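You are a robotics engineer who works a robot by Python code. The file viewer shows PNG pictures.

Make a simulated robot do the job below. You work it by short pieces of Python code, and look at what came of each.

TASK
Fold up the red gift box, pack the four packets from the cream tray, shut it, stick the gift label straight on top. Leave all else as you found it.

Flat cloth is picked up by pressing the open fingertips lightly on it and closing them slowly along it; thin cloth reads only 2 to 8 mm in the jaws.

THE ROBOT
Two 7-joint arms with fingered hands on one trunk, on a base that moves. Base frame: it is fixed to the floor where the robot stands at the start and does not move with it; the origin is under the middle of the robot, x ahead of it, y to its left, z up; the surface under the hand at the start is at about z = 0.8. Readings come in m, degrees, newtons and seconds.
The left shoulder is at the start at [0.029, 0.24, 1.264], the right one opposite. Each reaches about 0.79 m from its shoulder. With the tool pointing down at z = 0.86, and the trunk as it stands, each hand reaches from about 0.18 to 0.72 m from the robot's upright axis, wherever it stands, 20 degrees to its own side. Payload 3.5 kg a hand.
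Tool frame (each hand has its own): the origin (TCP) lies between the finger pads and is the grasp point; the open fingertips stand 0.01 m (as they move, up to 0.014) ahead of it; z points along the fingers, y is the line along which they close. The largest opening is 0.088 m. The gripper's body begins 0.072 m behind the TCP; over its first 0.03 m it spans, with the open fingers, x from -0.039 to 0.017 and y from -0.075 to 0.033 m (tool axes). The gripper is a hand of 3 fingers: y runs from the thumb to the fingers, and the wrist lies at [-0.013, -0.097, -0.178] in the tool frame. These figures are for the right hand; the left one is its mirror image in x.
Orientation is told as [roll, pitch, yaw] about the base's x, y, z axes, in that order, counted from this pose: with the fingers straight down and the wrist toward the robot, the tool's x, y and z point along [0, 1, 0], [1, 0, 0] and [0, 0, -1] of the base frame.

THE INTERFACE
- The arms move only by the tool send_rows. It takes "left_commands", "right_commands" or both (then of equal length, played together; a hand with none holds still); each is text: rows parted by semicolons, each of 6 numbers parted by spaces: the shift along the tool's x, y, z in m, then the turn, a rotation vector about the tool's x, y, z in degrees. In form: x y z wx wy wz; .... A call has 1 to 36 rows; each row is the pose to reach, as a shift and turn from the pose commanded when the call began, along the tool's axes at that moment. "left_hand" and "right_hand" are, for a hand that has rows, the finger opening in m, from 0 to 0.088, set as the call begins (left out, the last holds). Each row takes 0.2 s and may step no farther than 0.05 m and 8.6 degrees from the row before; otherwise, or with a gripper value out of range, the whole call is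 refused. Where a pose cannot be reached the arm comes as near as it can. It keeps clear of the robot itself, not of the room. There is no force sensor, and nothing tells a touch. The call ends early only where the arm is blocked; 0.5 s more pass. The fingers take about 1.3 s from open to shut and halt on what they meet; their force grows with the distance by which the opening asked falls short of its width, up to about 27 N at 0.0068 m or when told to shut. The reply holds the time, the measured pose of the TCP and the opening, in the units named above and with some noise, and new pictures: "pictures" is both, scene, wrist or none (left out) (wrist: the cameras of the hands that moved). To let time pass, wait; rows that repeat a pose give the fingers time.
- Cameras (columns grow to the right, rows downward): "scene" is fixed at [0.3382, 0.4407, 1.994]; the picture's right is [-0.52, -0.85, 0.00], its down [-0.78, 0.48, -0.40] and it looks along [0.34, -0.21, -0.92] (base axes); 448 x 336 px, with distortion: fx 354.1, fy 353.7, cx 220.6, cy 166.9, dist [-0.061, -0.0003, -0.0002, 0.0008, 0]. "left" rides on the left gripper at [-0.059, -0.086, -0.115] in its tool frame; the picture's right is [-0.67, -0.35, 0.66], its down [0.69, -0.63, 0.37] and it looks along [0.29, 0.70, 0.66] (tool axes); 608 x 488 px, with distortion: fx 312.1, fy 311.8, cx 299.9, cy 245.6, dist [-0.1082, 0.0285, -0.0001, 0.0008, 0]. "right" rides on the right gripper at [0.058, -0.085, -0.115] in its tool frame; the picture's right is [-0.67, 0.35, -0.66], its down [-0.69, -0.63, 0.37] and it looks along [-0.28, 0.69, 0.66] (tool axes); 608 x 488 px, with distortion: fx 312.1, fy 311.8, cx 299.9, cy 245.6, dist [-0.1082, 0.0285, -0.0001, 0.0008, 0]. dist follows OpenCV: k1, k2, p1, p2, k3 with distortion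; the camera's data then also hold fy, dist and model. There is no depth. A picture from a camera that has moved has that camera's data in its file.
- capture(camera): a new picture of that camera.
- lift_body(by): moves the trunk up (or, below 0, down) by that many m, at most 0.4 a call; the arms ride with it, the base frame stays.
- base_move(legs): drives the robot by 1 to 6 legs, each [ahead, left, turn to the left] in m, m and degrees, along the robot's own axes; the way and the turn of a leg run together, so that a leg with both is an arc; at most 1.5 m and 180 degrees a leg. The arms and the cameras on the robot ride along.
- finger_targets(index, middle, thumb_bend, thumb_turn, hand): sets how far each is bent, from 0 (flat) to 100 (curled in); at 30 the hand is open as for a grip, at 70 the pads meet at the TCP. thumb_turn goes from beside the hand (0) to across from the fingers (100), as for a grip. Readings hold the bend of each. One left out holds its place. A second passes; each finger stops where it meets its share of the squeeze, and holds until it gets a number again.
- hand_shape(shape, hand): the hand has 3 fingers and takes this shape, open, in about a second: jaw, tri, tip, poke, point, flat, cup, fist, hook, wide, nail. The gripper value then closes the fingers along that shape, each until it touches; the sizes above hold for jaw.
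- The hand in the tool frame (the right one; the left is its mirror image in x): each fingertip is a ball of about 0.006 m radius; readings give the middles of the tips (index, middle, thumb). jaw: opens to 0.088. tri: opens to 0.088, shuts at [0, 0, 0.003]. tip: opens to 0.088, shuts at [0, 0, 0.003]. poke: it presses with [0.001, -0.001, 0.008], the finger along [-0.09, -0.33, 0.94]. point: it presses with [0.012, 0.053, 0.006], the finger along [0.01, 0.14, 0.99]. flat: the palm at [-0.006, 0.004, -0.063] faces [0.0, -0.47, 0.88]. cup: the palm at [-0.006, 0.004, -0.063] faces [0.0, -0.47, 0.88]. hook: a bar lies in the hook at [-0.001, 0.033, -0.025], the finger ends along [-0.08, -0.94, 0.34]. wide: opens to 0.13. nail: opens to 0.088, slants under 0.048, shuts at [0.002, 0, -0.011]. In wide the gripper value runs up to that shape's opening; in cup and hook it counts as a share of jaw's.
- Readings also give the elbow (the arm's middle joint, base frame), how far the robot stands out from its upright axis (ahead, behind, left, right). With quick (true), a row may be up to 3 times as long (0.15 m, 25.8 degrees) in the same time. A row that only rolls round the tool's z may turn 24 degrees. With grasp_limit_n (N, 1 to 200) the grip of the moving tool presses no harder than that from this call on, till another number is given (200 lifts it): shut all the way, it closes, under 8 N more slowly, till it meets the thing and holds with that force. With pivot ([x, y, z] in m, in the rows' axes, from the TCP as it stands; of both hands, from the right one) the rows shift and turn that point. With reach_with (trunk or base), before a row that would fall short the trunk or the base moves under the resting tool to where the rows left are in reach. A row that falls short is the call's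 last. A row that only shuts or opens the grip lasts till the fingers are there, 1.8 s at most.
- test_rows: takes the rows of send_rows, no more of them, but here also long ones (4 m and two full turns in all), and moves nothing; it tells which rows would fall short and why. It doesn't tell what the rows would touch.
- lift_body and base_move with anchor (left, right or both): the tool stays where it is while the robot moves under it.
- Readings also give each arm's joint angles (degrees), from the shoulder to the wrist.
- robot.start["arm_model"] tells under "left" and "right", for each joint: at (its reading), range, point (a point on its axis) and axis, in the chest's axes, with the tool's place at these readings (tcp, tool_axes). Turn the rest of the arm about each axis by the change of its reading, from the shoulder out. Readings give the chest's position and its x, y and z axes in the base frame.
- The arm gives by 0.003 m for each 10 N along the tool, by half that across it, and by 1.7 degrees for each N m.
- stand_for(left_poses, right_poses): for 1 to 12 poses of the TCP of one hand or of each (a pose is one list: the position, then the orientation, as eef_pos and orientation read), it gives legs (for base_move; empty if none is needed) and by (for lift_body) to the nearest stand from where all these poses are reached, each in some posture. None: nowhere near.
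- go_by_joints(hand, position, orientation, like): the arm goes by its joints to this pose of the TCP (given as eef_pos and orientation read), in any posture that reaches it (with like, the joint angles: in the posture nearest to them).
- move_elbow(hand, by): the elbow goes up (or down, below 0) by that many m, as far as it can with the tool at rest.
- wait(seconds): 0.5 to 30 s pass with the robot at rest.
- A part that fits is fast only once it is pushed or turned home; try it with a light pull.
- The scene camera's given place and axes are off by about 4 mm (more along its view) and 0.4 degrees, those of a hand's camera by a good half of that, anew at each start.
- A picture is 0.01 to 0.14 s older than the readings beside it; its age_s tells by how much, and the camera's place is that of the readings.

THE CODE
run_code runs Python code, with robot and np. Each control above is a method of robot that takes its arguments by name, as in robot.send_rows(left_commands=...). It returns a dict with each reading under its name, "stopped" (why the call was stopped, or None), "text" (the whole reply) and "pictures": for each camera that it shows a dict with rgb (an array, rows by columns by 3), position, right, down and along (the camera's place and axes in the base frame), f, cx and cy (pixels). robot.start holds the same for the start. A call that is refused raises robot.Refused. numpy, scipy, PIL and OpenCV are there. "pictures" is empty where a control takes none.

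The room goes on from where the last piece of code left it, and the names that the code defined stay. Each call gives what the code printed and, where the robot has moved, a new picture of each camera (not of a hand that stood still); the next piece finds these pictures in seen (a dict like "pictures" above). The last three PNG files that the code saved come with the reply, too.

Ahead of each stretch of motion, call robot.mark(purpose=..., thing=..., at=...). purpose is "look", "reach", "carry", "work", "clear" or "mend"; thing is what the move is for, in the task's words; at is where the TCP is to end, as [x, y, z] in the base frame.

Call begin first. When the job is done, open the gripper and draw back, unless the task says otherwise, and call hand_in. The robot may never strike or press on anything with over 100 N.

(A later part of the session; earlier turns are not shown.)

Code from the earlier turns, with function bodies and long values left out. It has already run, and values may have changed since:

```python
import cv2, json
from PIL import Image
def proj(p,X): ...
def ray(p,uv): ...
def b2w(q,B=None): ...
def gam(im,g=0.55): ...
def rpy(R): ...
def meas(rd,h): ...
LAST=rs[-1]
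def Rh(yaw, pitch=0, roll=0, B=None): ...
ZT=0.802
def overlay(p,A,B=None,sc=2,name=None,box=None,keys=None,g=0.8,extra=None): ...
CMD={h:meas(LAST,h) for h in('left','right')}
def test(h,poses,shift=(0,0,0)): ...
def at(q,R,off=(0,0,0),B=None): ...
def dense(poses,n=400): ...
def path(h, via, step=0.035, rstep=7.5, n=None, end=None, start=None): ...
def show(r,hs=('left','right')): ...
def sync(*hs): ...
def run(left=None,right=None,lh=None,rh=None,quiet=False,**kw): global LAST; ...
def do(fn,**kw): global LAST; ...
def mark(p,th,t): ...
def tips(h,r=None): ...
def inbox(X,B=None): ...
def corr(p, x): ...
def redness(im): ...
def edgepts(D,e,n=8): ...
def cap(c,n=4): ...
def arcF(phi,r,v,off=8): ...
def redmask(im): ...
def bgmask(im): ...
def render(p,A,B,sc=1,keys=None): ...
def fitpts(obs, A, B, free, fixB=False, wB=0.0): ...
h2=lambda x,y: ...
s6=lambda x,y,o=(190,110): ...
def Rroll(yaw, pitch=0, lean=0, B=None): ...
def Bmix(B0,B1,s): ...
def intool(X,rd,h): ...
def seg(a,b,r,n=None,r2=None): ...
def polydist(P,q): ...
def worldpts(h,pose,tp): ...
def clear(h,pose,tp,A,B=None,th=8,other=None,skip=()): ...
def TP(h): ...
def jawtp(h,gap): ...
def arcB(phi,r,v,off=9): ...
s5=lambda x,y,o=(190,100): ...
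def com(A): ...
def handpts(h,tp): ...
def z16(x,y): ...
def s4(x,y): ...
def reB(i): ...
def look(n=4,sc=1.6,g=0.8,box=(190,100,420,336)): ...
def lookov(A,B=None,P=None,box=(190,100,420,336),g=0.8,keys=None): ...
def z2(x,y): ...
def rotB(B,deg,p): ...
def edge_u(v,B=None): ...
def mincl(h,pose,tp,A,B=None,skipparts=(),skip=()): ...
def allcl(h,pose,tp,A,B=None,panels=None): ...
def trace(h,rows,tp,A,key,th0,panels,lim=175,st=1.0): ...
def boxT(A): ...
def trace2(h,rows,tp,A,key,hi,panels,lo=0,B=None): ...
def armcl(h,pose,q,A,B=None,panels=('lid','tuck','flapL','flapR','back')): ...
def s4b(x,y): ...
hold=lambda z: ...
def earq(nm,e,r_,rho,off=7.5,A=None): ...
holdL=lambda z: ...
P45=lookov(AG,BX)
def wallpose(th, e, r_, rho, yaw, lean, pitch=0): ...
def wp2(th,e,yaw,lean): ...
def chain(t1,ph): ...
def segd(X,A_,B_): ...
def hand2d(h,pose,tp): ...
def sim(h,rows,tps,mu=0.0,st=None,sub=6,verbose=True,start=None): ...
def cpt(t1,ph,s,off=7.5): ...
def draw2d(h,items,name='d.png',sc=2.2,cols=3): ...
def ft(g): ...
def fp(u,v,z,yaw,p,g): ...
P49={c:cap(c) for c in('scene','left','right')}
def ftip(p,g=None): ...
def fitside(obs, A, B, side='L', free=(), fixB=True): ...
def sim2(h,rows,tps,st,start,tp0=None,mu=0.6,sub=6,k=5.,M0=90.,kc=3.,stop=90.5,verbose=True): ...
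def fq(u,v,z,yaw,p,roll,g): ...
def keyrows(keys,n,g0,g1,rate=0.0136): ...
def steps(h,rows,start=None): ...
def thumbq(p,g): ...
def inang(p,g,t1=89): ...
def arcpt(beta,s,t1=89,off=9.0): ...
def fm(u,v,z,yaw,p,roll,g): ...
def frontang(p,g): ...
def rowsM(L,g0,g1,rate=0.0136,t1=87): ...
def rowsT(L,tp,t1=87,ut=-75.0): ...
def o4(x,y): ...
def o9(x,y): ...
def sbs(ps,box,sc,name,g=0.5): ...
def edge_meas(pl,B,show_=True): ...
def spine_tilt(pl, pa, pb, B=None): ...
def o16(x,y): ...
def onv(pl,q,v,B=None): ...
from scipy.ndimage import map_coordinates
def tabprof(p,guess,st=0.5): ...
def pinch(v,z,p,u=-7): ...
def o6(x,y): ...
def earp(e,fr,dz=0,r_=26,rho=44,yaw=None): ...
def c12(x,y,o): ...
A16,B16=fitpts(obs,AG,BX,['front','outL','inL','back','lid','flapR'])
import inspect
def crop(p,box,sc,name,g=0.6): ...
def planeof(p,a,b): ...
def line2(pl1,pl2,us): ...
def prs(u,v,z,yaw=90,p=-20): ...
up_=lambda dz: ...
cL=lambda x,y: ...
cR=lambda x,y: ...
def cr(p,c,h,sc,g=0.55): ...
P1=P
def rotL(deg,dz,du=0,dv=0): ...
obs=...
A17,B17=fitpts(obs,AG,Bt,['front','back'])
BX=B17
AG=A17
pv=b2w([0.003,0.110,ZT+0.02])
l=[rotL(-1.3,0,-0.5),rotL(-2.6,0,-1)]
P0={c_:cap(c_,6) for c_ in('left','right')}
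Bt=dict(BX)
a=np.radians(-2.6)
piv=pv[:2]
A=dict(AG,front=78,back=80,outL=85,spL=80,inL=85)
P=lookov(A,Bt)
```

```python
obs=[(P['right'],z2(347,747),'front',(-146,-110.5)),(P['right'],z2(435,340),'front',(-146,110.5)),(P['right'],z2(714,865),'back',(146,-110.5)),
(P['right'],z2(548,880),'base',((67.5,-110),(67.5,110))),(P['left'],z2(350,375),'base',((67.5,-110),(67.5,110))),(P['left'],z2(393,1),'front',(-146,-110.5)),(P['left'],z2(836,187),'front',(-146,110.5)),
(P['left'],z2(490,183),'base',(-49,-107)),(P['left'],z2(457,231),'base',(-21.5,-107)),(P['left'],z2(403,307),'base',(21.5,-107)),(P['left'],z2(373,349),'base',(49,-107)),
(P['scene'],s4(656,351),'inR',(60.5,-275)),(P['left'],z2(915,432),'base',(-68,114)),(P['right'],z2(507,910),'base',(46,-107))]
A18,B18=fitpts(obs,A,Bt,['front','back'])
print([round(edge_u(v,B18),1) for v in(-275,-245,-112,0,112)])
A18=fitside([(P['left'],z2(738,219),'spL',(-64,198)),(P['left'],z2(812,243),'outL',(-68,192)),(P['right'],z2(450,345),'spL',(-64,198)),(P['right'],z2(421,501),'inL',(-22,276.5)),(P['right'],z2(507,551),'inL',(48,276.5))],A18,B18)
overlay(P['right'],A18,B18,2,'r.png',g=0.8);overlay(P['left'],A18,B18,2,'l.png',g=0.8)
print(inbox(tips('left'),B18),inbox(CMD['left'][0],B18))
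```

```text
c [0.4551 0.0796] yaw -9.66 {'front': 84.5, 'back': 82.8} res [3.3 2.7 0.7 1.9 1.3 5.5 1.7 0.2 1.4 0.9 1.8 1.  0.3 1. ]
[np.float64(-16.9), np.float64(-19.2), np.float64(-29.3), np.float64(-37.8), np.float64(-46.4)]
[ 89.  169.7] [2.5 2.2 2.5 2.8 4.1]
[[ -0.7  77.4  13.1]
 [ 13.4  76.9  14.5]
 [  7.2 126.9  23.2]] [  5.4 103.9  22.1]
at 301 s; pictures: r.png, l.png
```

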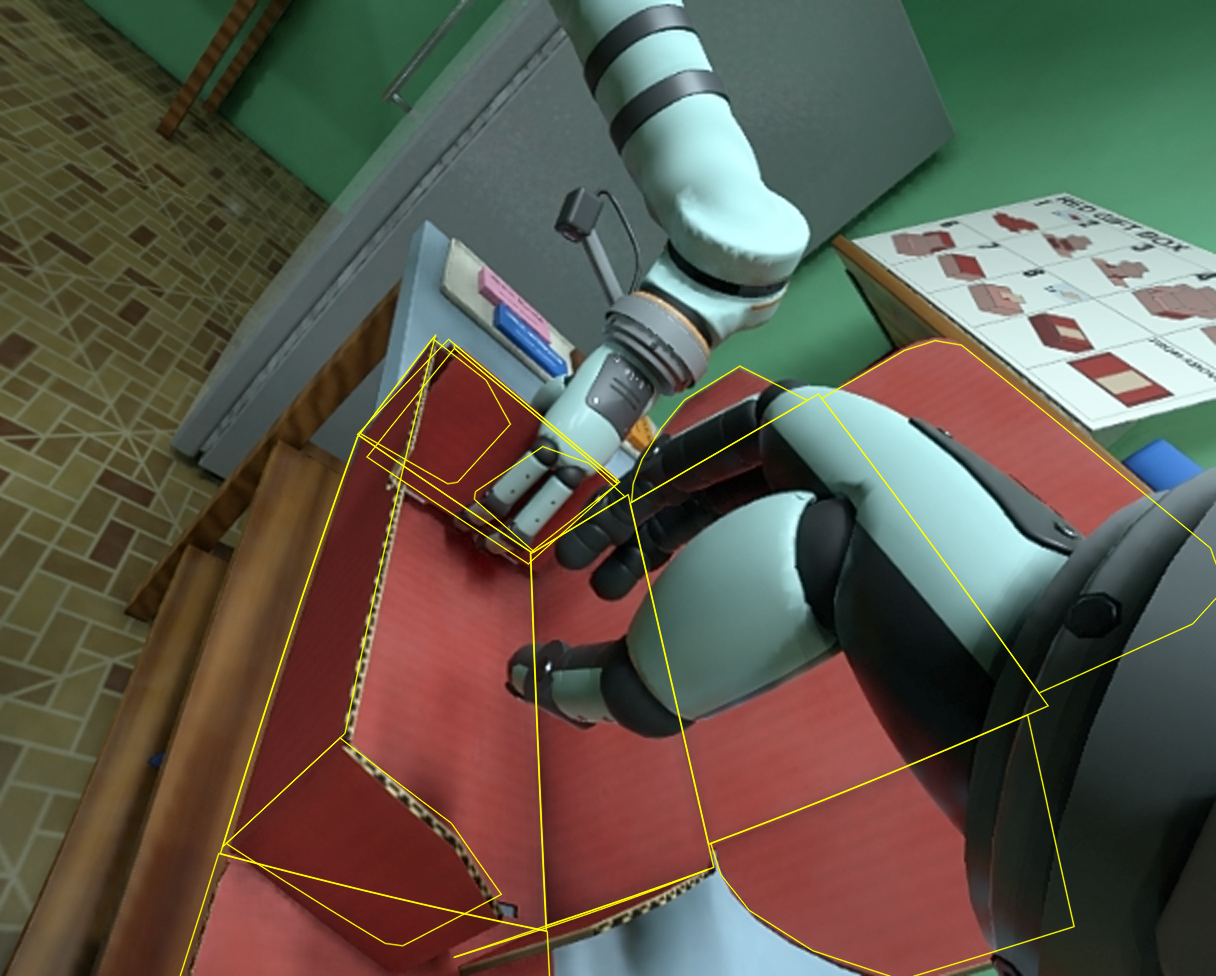

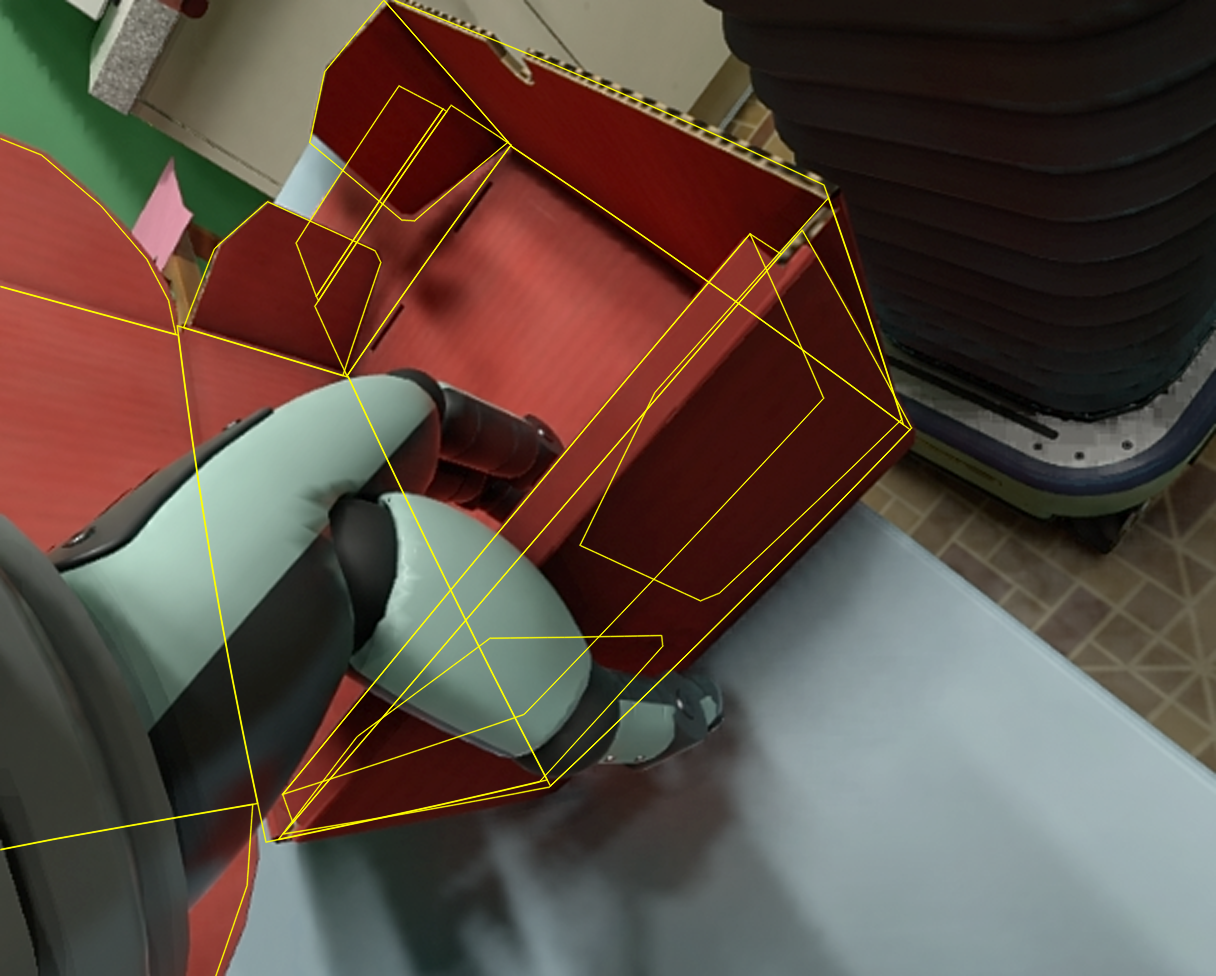

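```python
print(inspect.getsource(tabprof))
Image.fromarray(np.hstack([cr(P0['right'],(254,276),15,20,0.45),cr(P['right'],(253,276),15,20,0.45)])).save('a.png')
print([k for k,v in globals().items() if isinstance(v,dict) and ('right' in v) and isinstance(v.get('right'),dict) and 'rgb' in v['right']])
```

```text
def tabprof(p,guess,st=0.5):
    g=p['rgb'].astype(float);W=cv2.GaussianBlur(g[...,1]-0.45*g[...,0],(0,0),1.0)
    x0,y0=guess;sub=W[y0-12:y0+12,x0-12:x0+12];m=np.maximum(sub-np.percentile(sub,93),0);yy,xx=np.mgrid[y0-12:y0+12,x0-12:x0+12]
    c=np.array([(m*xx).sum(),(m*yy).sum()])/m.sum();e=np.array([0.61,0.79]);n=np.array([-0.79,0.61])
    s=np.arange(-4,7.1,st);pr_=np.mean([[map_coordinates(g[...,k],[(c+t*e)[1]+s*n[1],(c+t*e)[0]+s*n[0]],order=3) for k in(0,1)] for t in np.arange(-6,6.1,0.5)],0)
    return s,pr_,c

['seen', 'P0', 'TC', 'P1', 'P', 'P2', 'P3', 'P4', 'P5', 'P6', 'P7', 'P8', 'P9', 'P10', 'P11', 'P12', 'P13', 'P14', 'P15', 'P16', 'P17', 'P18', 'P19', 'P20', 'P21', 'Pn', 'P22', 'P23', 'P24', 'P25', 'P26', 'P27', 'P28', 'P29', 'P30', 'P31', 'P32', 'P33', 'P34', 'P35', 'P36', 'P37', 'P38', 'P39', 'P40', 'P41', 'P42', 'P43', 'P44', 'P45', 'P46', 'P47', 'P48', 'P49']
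at 301 s; pictures: a.png
```

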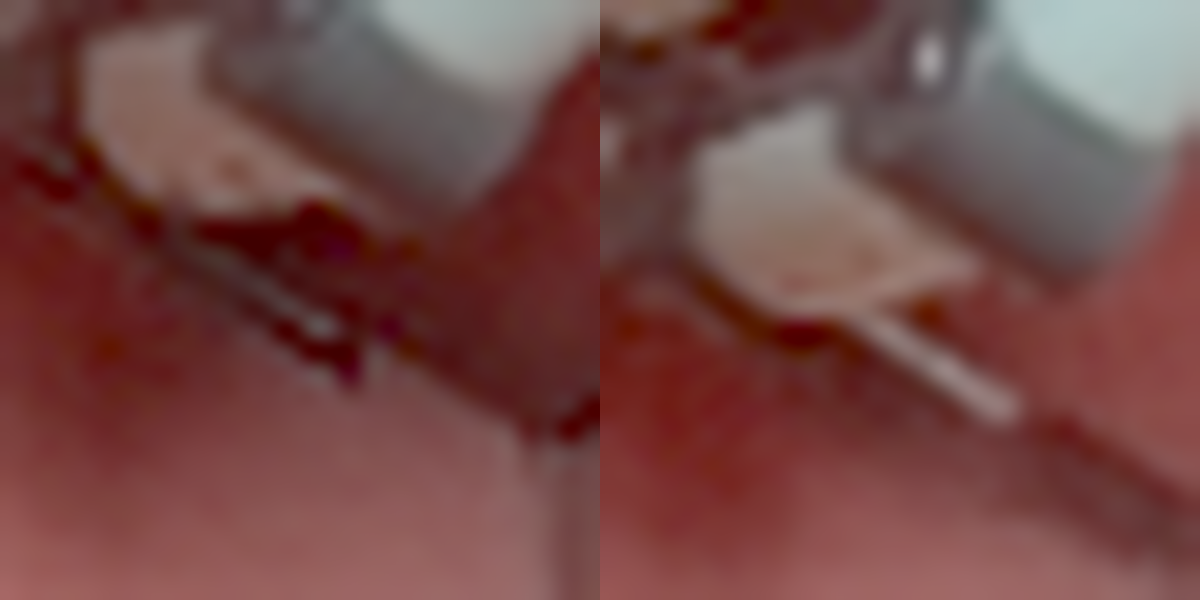

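```python
Image.fromarray(np.hstack([cr(P1['left'],(350,104),20,10),cr(P0['left'],(358,110),20,10),cr(P['left'],(390,122),20,10)])).save('a.png')
for p_,px in((P1['left'],(346,97)),(P0['left'],(346,101)),(P['left'],(369,110))):
    d=ray(p_,px)[0];print(d,np.degrees(np.arcsin(-d[2])),p_['position'])
```

```text
[-0.2257 -0.7206 -0.6556] 40.96827709680596 [0.436  0.2455 0.946 ]
[-0.2954 -0.6901 -0.6607] 41.35258689015158 [0.4385 0.2538 0.9474]
[-0.3127 -0.6342 -0.7071] 45.001461332177186 [0.4384 0.2536 0.9489]
at 301 s; pictures: a.png
```

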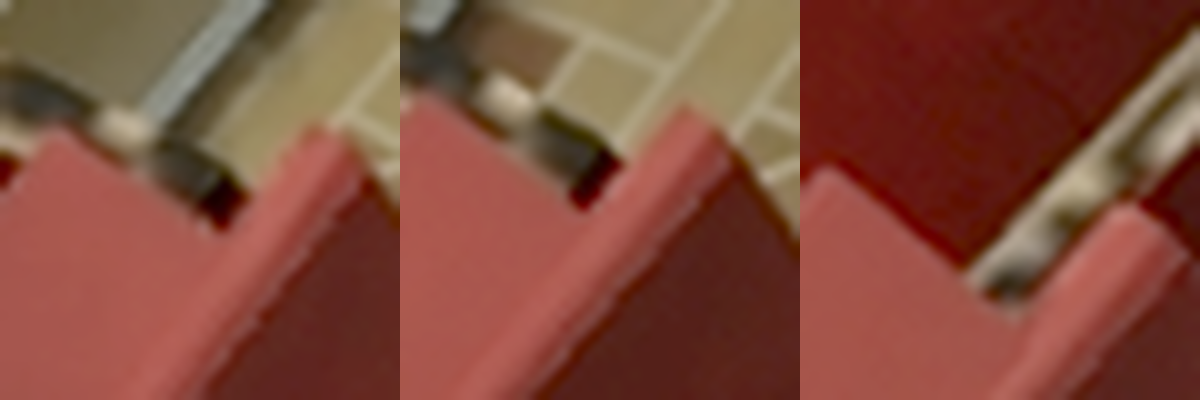

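```python
def sil(p,c0,h,pts,sc=10):
    return [((x+0.5)/sc-0.5+c0[0]-h,(y+0.5)/sc-0.5+c0[1]-h) for x,y in pts]
def refine(p,pt,nrm,along,L=2.5,R=2.5):
    # sub-pixel edge on the red-minus-green channel
    g=p['rgb'].astype(float);W=(g[...,0]-g[...,1])/(g.sum(-1)+10)
    s=np.arange(-R,R+.01,0.1);pr_=np.mean([map_coordinates(W,[pt[1]+t*along[1]+s*nrm[1],pt[0]+t*along[0]+s*nrm[0]],order=3) for t in np.linspace(-L,L,7)],0)
    d=np.abs(np.gradient(pr_));i=d.argmax();return np.array(pt)+s[i]*np.array(nrm)
def tilt(p,pin,pout,ridge):
    n=planeof(p,*ridge)[0];e=np.cross(n,[0,0,1]);e/=np.linalg.norm(e);w=np.cross([0,0,1],e);w*=np.sign(w[1])
    el=[]
    for q in(pin,pout):
        d=ray(p,q)[0];el.append(np.arctan2(-d[2],-d@w))
    D=(p['position'][2]-(ZT+0.0775))/np.sin(el[1])*1000
    wd=D*(el[1]-el[0]);return np.degrees(el).round(1),round(D,1),round(wd,2),np.degrees(np.arctan2(e[1],e[0])).round(1)
for p_,c0,pin,pout,rid in((P1['left'],(350,104),(30,153),(270,172),None),(P0['left'],(358,110),(8,102),(250,145),None),(P['left'],(390,122),(12,178),(285,245),None)):
    a_,b_=sil(p_,c0,20,[pin,pout])
    print(a_,b_)
Image.fromarray(np.hstack([cr(P1['left'],(310,170),100,2),cr(P0['left'],(310,170),100,2),cr(P['left'],(320,190),100,2)])).save('a.png')
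```

```text
(332.55, 98.85) (356.55, 100.75)
(338.35, 99.75) (362.55, 104.05)
(370.75, 119.35) (398.05, 126.05000000000001)
at 301 s; pictures: a.png
```

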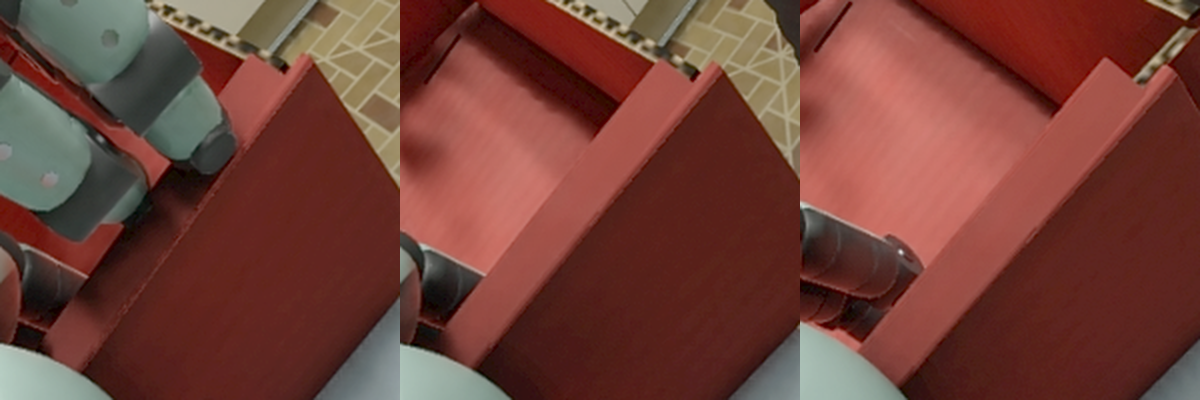

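```python
nrm=np.array([0.77,0.64]);al=np.array([-0.64,0.77])
for p_,c0,pin,pout,c2,rid in((P1['left'],(350,104),(30,153),(270,172),(310,170),[(245,58),(48,332)]),(P0['left'],(358,110),(8,102),(250,145),(310,170),[(262,58),(47,330)]),(P['left'],(390,122),(12,178),(285,245),(320,190),[(305,58),(60,350)])):
    a_,b_=sil(p_,c0,20,[pin,pout]);a2=refine(p_,a_,nrm,al,L=1.5);b2=refine(p_,b_,nrm,al,L=1.5)
    print((a2-a_).round(1),(b2-b_).round(1),tilt(p_,a2,b2,sil(p_,c2,100,rid,2)),tilt(p_,a_,b_,sil(p_,c2,100,rid,2)))
```

```text
[0.5 0.4] [0.2 0.1] (array([40.8, 44.2]), np.float64(95.4), np.float64(5.68), np.float64(-179.6)) (array([40.7, 44.2]), np.float64(95.4), np.float64(5.83), np.float64(-179.6))
[0.6 0.5] [-0.2 -0.2] (array([41.2, 44.7]), np.float64(96.6), np.float64(5.84), np.float64(170.9)) (array([41.1, 44.7]), np.float64(96.5), np.float64(6.15), np.float64(170.9))
[-0.2 -0.2] [-1.4 -1.2] (array([47.5, 51.5]), np.float64(88.7), np.float64(6.29), np.float64(170.5)) (array([47.5, 51.8]), np.float64(88.3), np.float64(6.67), np.float64(170.5))
at 301 s; pictures: none, as the robot has not moved
```

```python
p_=P49['right'];print(inbox(p_['position'],B16))
crop(p_,(110,380,390,488),4,'a.png',0.9)
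g=p_['rgb'].astype(float)
vs=np.arange(-182,-208,-0.25)
for u0 in(-40,0,40):
    pr_=np.mean([[map_coordinates(g[...,0],np.array(proj(p_,b2w([u/1000,v/1000,ZT],B16)))[::-1,None],order=1)[0] for v in vs] for u in np.arange(u0-15,u0+15,1.5)],0)
    d=pr_-np.convolve(np.pad(pr_,8,'edge'),np.ones(17)/17,'valid')
    print(u0,[(vs[i],round(d[i],1)) for i in range(1,len(d)-1) if d[i]<d[i-1] and d[i]<d[i+1] and d[i]<-0.8])
```

```text
[ -72.  -169.7  116.6]
-40 [(np.float64(-185.5), np.float64(-27.3))]
0 []
40 []
at 301 s; pictures: a.png
```

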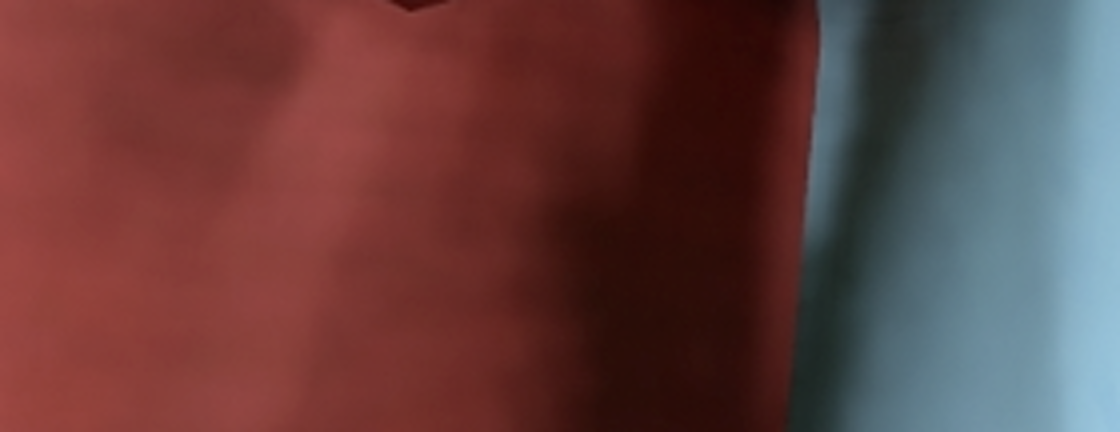

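```python
for i in range(30,50):
    n='P%d'%i
    if n in globals() and 'right' in globals()[n]:
        p_=globals()[n]['right'];print(n,inbox(p_['position'],B16),np.round(proj(p_,b2w([0,-0.195,ZT],B16))))
```

```text
P30 [ -92.1 -242.6  125. ] [247. 269.]
P31 [ -90.3 -242.2  124.5] [245. 270.]
P32 [ -89.8 -242.3  125.1] [244. 270.]
P33 [ -91.8 -242.3  123.3] [245. 270.]
P34 [ -92.1 -241.3  125.1] [246. 271.]
P35 [ -90.6 -242.7  125.7] [243. 271.]
P36 [ -88.7 -242.4  123.9] [245. 267.]
P37 [ -87.7 -242.2  123.5] [244. 267.]
P38 [ -87.1 -242.2  122.4] [243. 267.]
P39 [ -88.7 -241.2  124. ] [244. 269.]
P40 [ -95.6 -250.3  122.3] [239. 269.]
P41 [ -68.5 -143.5  123.8] [-10000. -10000.]
P42 [ -68.4 -143.1  123.4] [-10000. -10000.]
P43 [ -67.6 -143.5  124.8] [-10000. -10000.]
P44 [-127.1 -385.2  144.4] [387. 284.]
P45 [ -49.  -316.9  153. ] [255. 259.]
P46 [  -4.7 -169.2  173.3] [145. 490.]
P47 [ -74.5 -169.6  117.1] [158. 547.]
P48 [ -72.  -169.7  116.6] [151. 545.]
P49 [ -72.  -169.7  116.6] [151. 545.]
at 301 s; pictures: none, as the robot has not moved
```

```python
def rect(p,B,ur,vr,z=0,res=0.2):
    us=np.arange(ur[0],ur[1],res);vs=np.arange(vr[0],vr[1],res)
    U,V=np.meshgrid(us,vs,indexing='ij');X=b2w(np.c_[U.ravel()/1000,V.ravel()/1000,np.full(U.size,ZT+z/1000)],B)
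    q=np.array(proj(p,X)).reshape(U.shape+(2,)).astype(np.float32)
    return cv2.remap(p['rgb'],q[...,0],q[...,1],cv2.INTER_CUBIC),us,vs
ims=[]
for n in('P44','P45','P36'):
    im,us,vs=rect(globals()[n]['right'],B16,(-80,80),(-300,-160),res=0.35);ims.append(gam(im,0.8))
Image.fromarray(np.hstack(ims)).save('a.png')
```

```text
at 301 s; pictures: a.png
```

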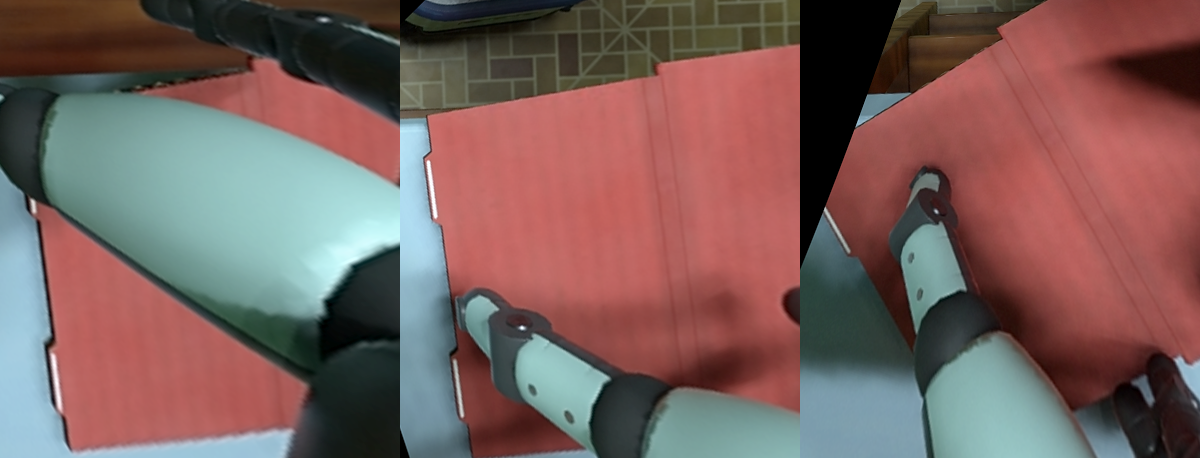

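```python
p_=P45['right']
Bq=dict(B16);Bq['a']=B16['a']+np.radians(6.3);pv_=b2w([0,-0.24,0],B16)[:2];a=np.radians(6.3);Bq['c']=pv_+np.array([[np.cos(a),-np.sin(a)],[np.sin(a),np.cos(a)]])@(B16['c']-pv_)
for sg in(1,-1):
    a=np.radians(6.3*sg);Bq['a']=B16['a']+a;Bq['c']=pv_+np.array([[np.cos(a),-np.sin(a)],[np.sin(a),np.cos(a)]])@(B16['c']-pv_)
    im,us,vs=rect(p_,Bq,(-65,15),(-295,-190),res=0.1)
    Image.fromarray(gam(im,0.9)).save('a.png' if sg==1 else 'b.png')
```

```text
at 301 s; pictures: a.png, b.png
```

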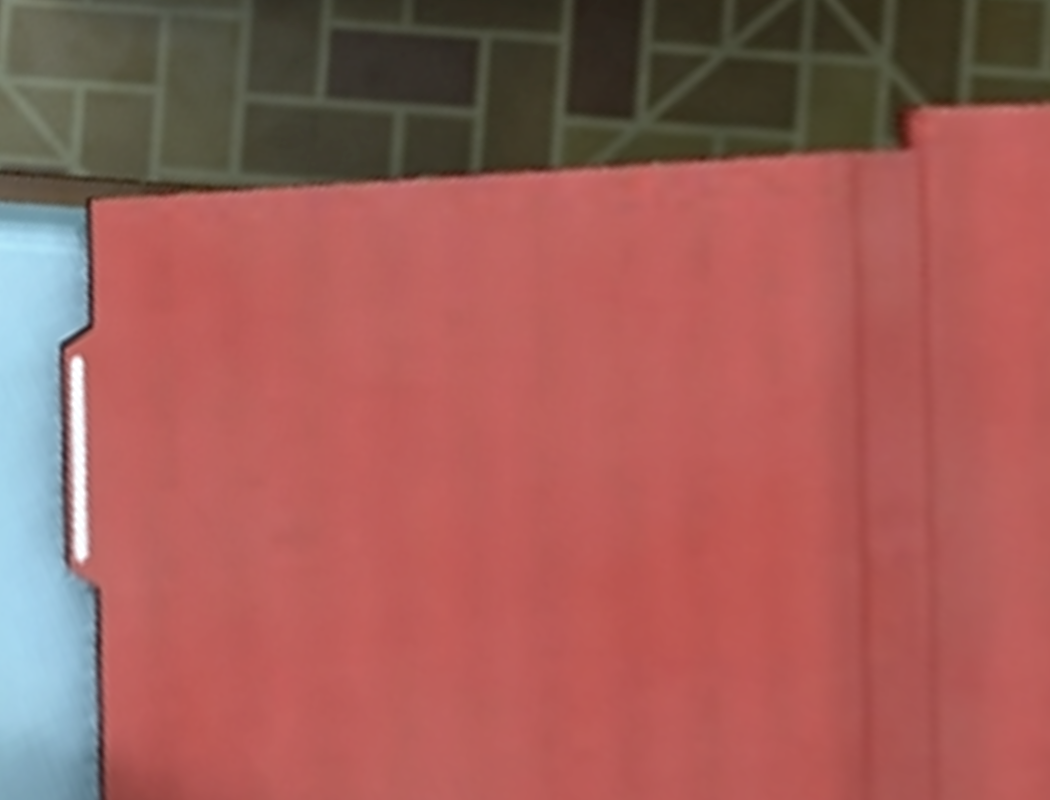

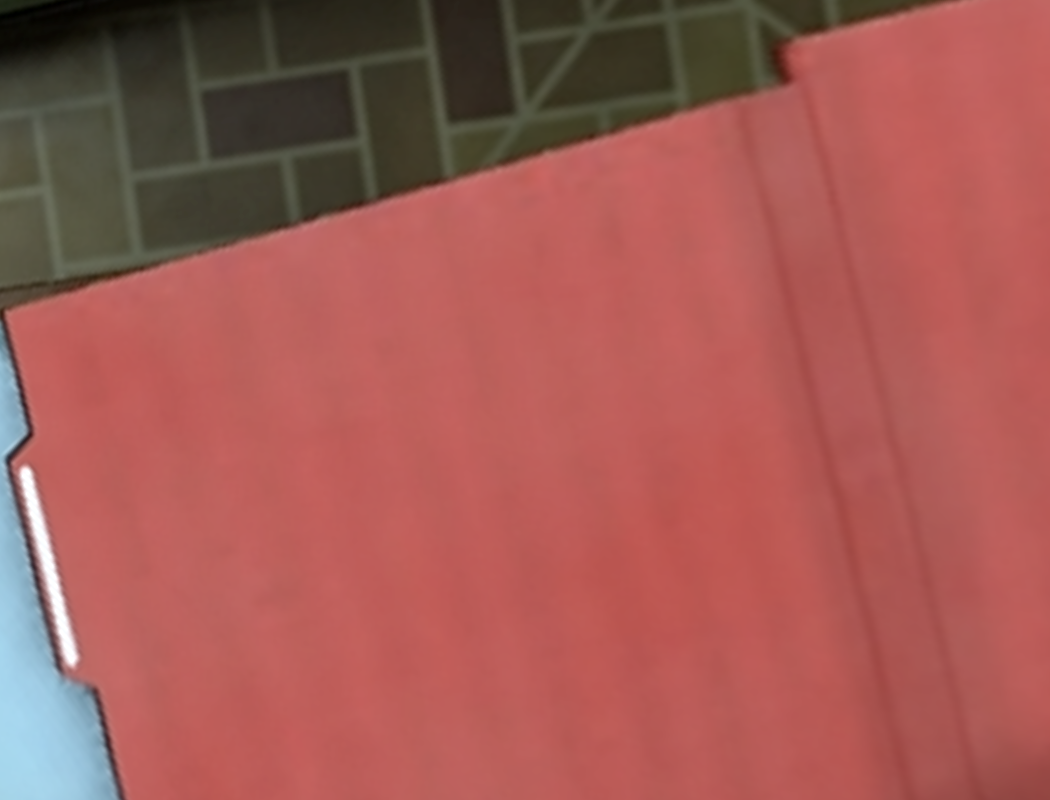

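```python
BX=B18;AG=dict(A18,outL=89,spL=60,inL=105)
obs=[(P['left'],z2(378,258),'ebR',(70.5,-169)),(P['left'],z2(262,207),'ebR',(127,-173)),(P['left'],z2(222,243),'ebR',(141,-146)),(P['right'],z2(460,968),'ebR',((70.5,-169),(127,-173))),
(P['left'],z2(313,132),'efR',(-127,-173)),(P['left'],z2(326,68),'efR',(-141,-146)),(P['right'],z2(457,840),'efR',(-141,-146)),(P['right'],z2(500,916),'efR',(-127,-173)),(P['scene'],s4(611,324),'flapR',(245,-171))]
A19,_=fitpts(obs,AG,BX,['ebR','efR','flapR'],fixB=True)
overlay(P['left'],A19,BX,2,'l.png',g=0.6,keys=['ebR','efR','flapR','back','front'])
```

```text
c [0.4551 0.0796] yaw -9.66 {'ebR': 66.4, 'efR': 65.2, 'flapR': 30.0} res [1.8 2.6 4.4 0.  1.6 0.5 3.  1.7 1. ]
at 301 s; pictures: l.png
```

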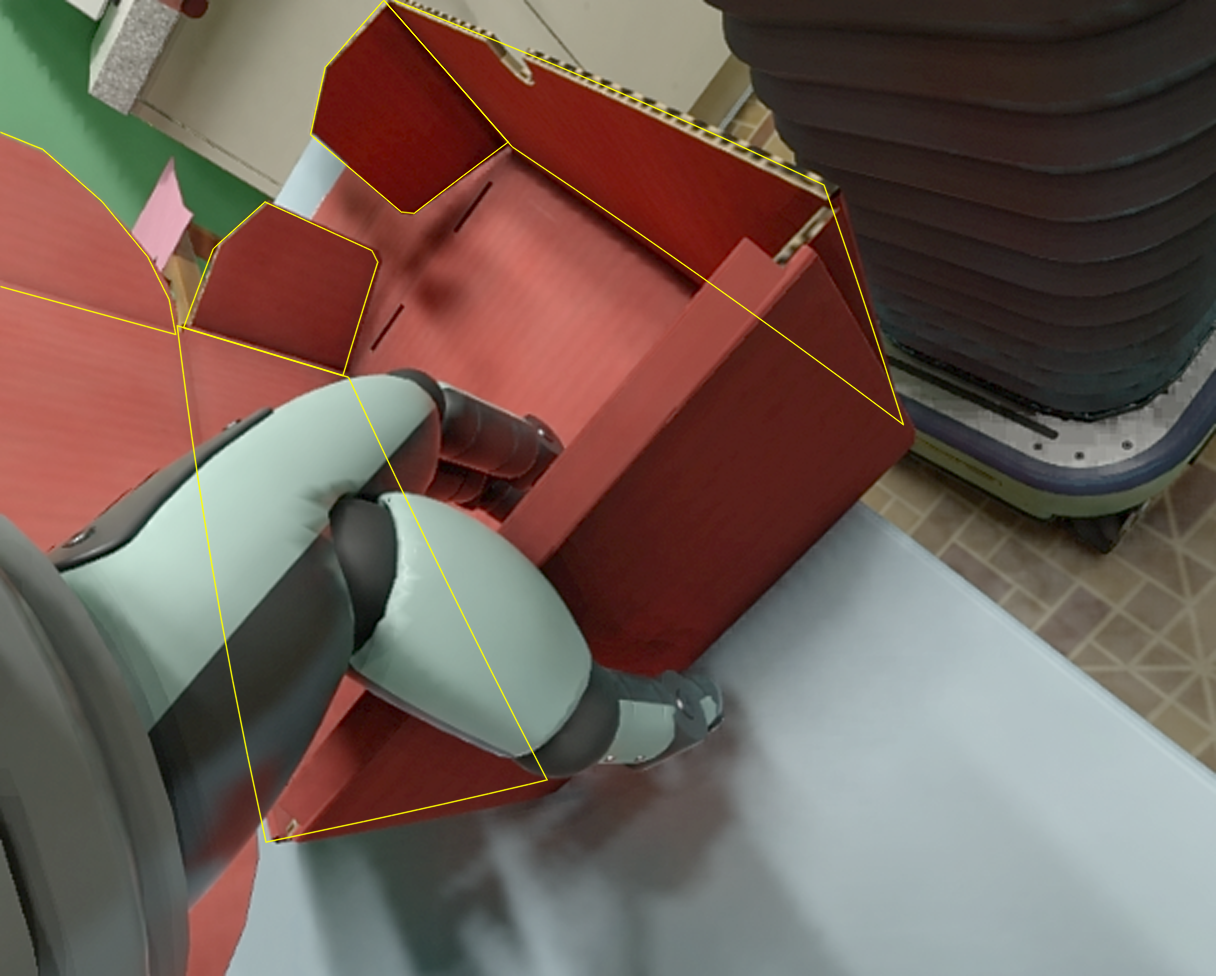

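```python
AG=A19
def bear(e,bk,yaw,pitch,roll,r_=34,rho=46,dz=0):
    q=earq('ebR',e,r_,rho,0,dict(AG,back=bk));return at((q[0],q[1],q[2]+dz),Rh(yaw,pitch,roll),(-0.001,0,0.003))
for yaw,e in((114,66),(105,75),(95,85)):
  for pitch in(0,-10):
    for roll in(-15,-25,-35):
        o=[]
        for bk in(83,91):
            q=bear(e,bk,yaw,pitch,roll)
            c_=allcl('right',q,jawtp('right',0.022 if bk==83 else 0),dict(AG,back=bk,ebR=e),panels=['flapR','lid','back','efR','front'])
            o.append(min((v[0],k,v[1]) for k,v in c_.items()))
        print(yaw,pitch,roll,o,test('right',[q])[0][:40])
```

```text
114 0 -15 [(-5.9, 'wrist', 'flapR'), (-5.1, 'wrist', 'flapR')] every row is in reach
114 0 -25 [(12.0, 'wrist', 'flapR'), (0.8, 'wrist', 'flapR')] every row is in reach
114 0 -35 [(8.7, 'index', 'efR'), (1.6, 'index', 'efR')] every row is in reach
114 -10 -15 [(5.7, 'wrist', 'flapR'), (-1.9, 'palm', 'flapR')] every row is in reach
114 -10 -25 [(17.2, 'index', 'efR'), (9.0, 'index', 'efR')] every row is in reach
114 -10 -35 [(9.3, 'index', 'efR'), (1.4, 'index', 'efR')] every row is in reach
105 0 -15 [(-4.4, 'wrist', 'flapR'), (-5.0, 'wrist', 'flapR')] every row is in reach
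105 0 -25 [(17.7, 'wrist', 'flapR'), (2.4, 'wrist', 'flapR')] every row is in reach
105 0 -35 [(13.1, 'palm', 'efR'), (6.2, 'palm', 'efR')] every row is in reach
105 -10 -15 [(6.2, 'wrist', 'flapR'), (-0.0, 'wrist', 'flapR')] every row is in reach
105 -10 -25 [(23.4, 'wrist', 'flapR'), (13.2, 'wrist', 'flapR')] every row is in reach
105 -10 -35 [(13.8, 'palm', 'efR'), (6.2, 'palm', 'efR')] every row is in reach
95 0 -15 [(3.8, 'wrist', 'flapR'), (-6.3, 'wrist', 'flapR')] every row is in reach
95 0 -25 [(16.6, 'thumb', 'efR'), (8.1, 'wrist', 'flapR')] every row is in reach
95 0 -35 [(8.3, 'thumb', 'efR'), (-0.1, 'thumb', 'efR')] every row is in reach
95 -10 -15 [(10.6, 'wrist', 'flapR'), (-1.4, 'wrist', 'flapR')] every row is in reach
95 -10 -25 [(16.2, 'thumb', 'efR'), (8.5, 'thumb', 'efR')] every row is in reach
95 -10 -35 [(8.0, 'thumb', 'efR'), (0.8, 'thumb', 'efR')] every row is in reach
at 301 s; pictures: scene
```

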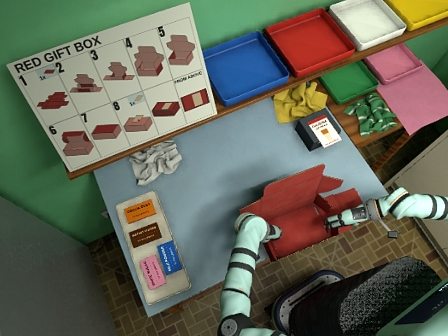

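```python
t,R=meas(LAST,'left');P=dict((c_,cap(c_,6)) for c_ in('left','right'))
im=cr(P['right'],(250,255),30,14,0.5).copy()
for y,col in((28,(255,255,0)),(22,(0,255,255))):
    for x in(-4.4,9.7):
        q=(np.array(proj(P['right'],t+R@np.array([x,y,3.5])/1000))-[220,225]+0.5)*14
        cv2.circle(im,tuple(int(v) for v in q),int(6/0.95*14),col,1)
Image.fromarray(im).save('a.png')
g1=bear(68,82.8,111,-10,-26)
def back_(q,d): return (q[0]-q[1][:,2]*d/1000,q[1])
way=path('right',[at((-35,-118,112),Rh(92,-14,-14)),back_(g1,52),back_(g1,25),g1],step=0.03,end=0.008)
for q in way: print(inbox(q[0]),clear('right',q,jawtp('right',0.023),AG,th=7))
print(test('right',way))
```

```text
[-44.5 -97.4 123.4] []
[ -39.9 -108.5  117.6] []
[ -33.9 -119.8  110.9] []
[ -24.1 -130.3  106. ] []
[ -10.1 -139.9  100.3] []
[  10.7 -144.    85. ] []
[  18.5 -136.5   63.8] []
[  24.  -131.9   50.1] []
[  27.5 -128.9   41.3] []
['every row is in reach']
at 301 s; pictures: scene, a.png
```

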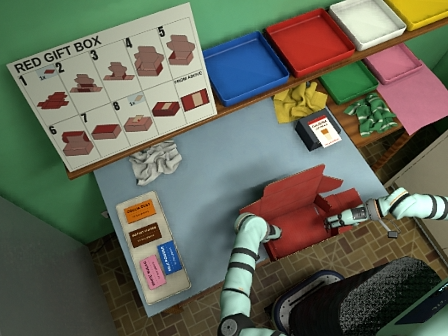

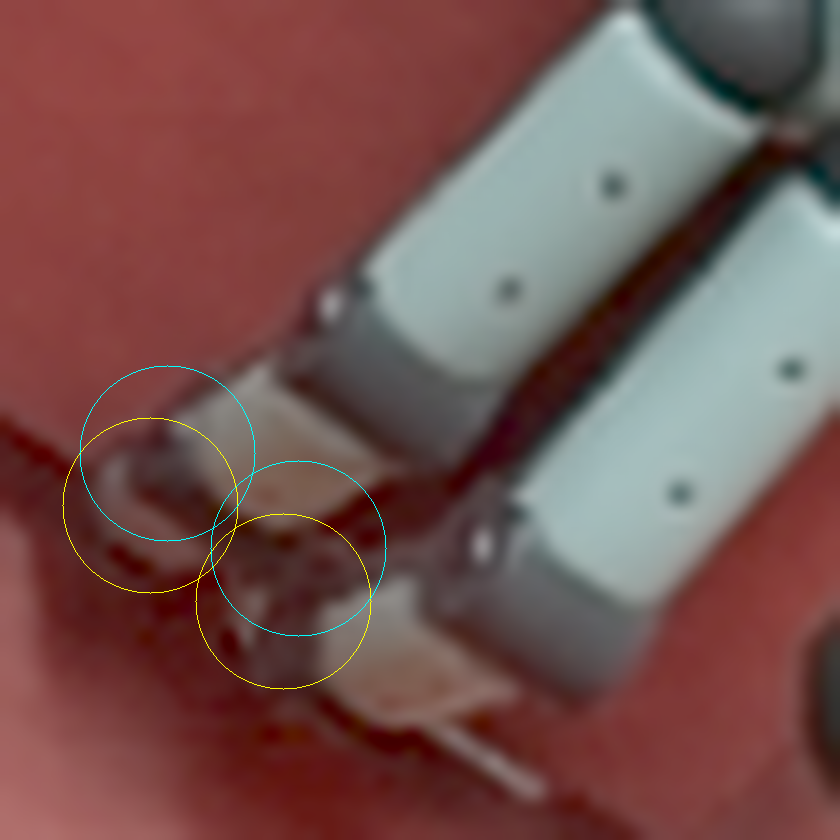

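```python
mark('mend','red gift box: right back ear, to stand the back wall upright',g1[0])
r=run(right=way,quiet=True)
P=look()
show(r,['right'])
```

```text
{"right joints allow a turn about the tool's z of": [80.0, -280.0]}
right pos [ 0.4597 -0.0508  0.8445] box [  26.4 -127.8   42.5] rpy [-26.1, -10.2, 101.5] err mm [-0.9  1.3  1.2] deg [ 0.2 -0.1  0.1] gap 0.0227 bend [60.0, 58.0, 60.0, 100.0]
   tips [[4.6, 16.6, 3.1], [-9.2, 19.8, 2.9], [0.0, -18.8, 1.8]] q [27.8, 43.9, -54.3, 98.6, 92.4, -38.9, -68.5]
at 303 s; pictures: scene, right, left, s.png, l.png, r.png
```

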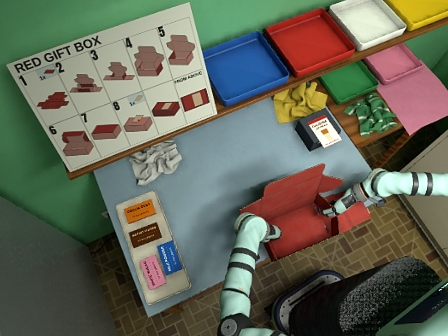

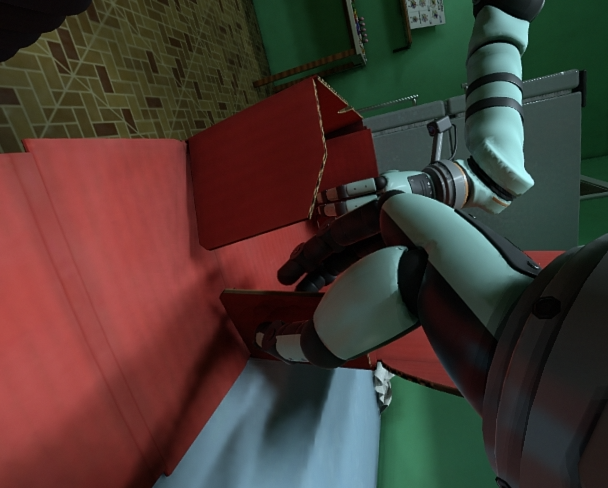

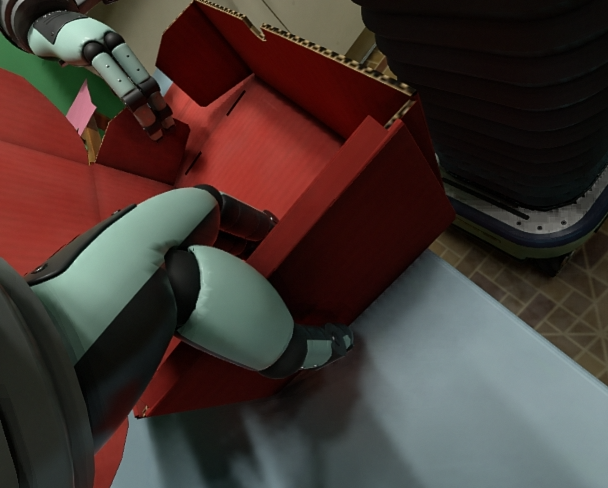

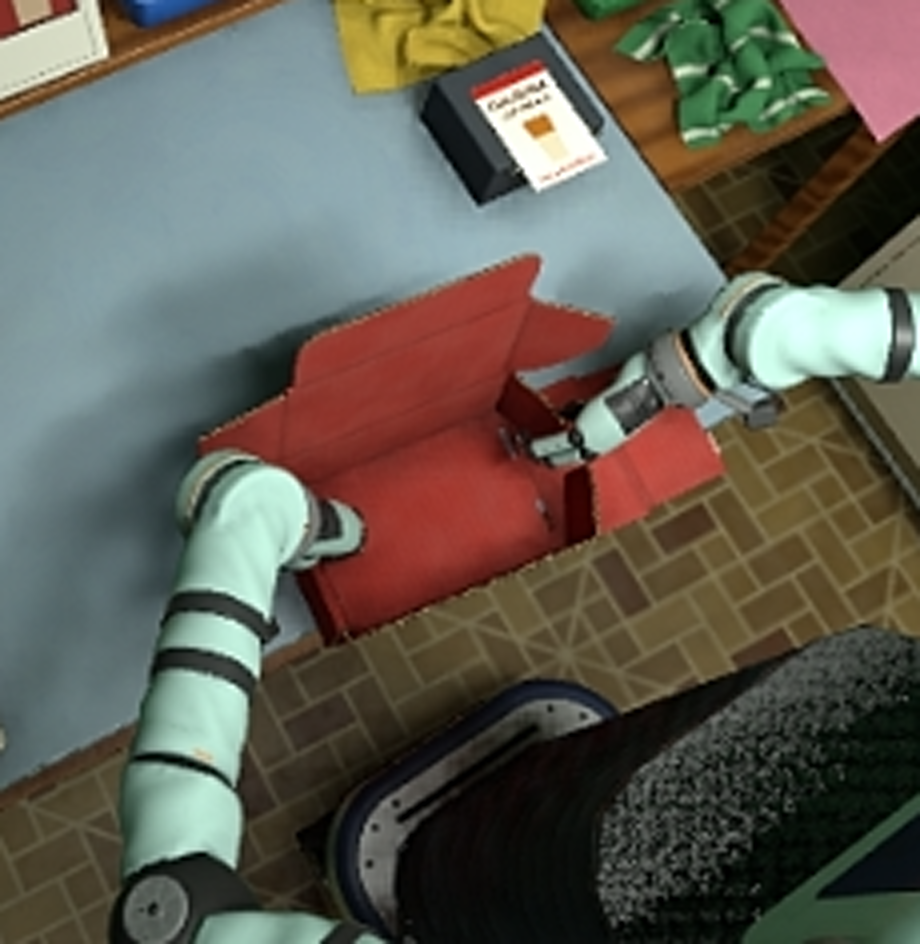

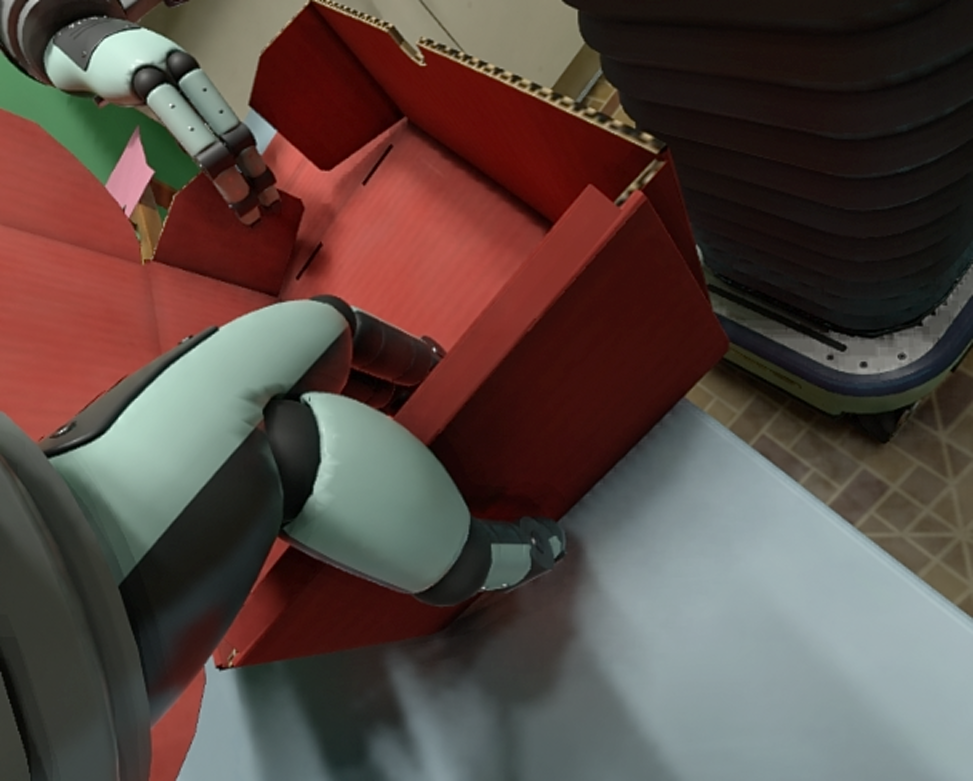

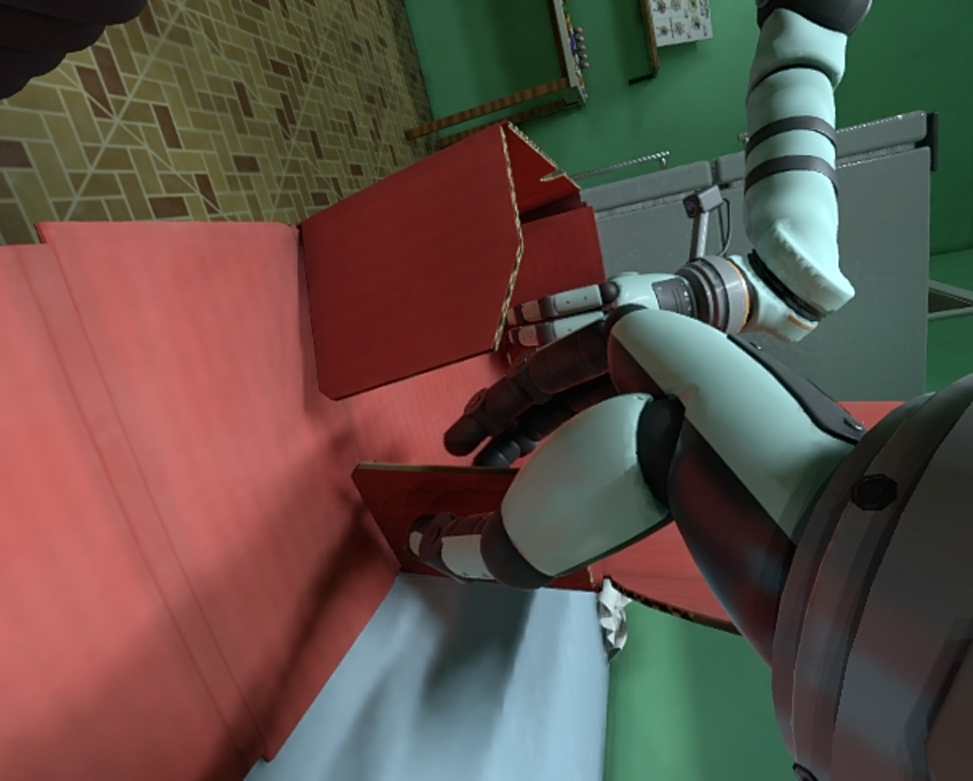

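```python
print(LAST['left_finger_gap'],LAST['left_fingertips'])
r=run(right=[g1],rh=0.0,quiet=True)
print(r['right_finger_gap'],r['right_fingertips'])
rr=[bear(68,bk,111,-10,-26,dz=dz) for bk,dz in((85.5,-2),(88,-3.5),(90,-5),(90.5,-7))]
mark('mend','red gift box: back wall upright',rr[-1][0])
r=run(right=rr)
show(r,['left'])
P=lookov(dict(AG,back=90),BX)
```

```text
0.0275 [[-0.0052, 0.022, 0.0032], [0.009, 0.0217, 0.0024], [0.0001, -0.0158, 0.0025]]
{"right joints allow a turn about the tool's z of": [80.0, -280.0]}
0.0 [[0.0038, 0.0033, 0.0043], [-0.0098, 0.0052, 0.003], [-0.0006, -0.0064, 0.003]]
{"right joints allow a turn about the tool's z of": [80.0, -280.0]}
right pos [ 0.4534 -0.0513  0.8348] box [  20.3 -129.3   32.8] rpy [-26.4, -10.2, 101.4] err mm [-2.4 -0.   4. ] deg [ 0.3 -0.3 -0. ] gap 0.0 bend [70.0, 70.0, 71.0, 100.0]
   tips [[5.2, 3.7, 4.0], [-11.0, 5.2, 3.2], [-0.6, -5.0, 1.9]] q [26.7, 43.4, -54.5, 97.9, 91.9, -38.0, -70.1]
left pos [0.4782 0.1815 0.8243] box [  5.7 104.4  22.3] rpy [0.0, 10.1, -103.4] err mm [0.4 0.3 0.2] deg [ 0.1 -0.   0.2] gap 0.0275 bend [56.0, 56.0, 61.0, 100.0]
   tips [[-5.2, 22.0, 3.2], [9.0, 21.7, 2.4], [0.1, -15.8, 2.5]] q [44.0, 40.8, -60.2, 81.5, 105.0, -74.4, -46.2]
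at 306 s; pictures: scene, right, s.png, l.png, r.png
```

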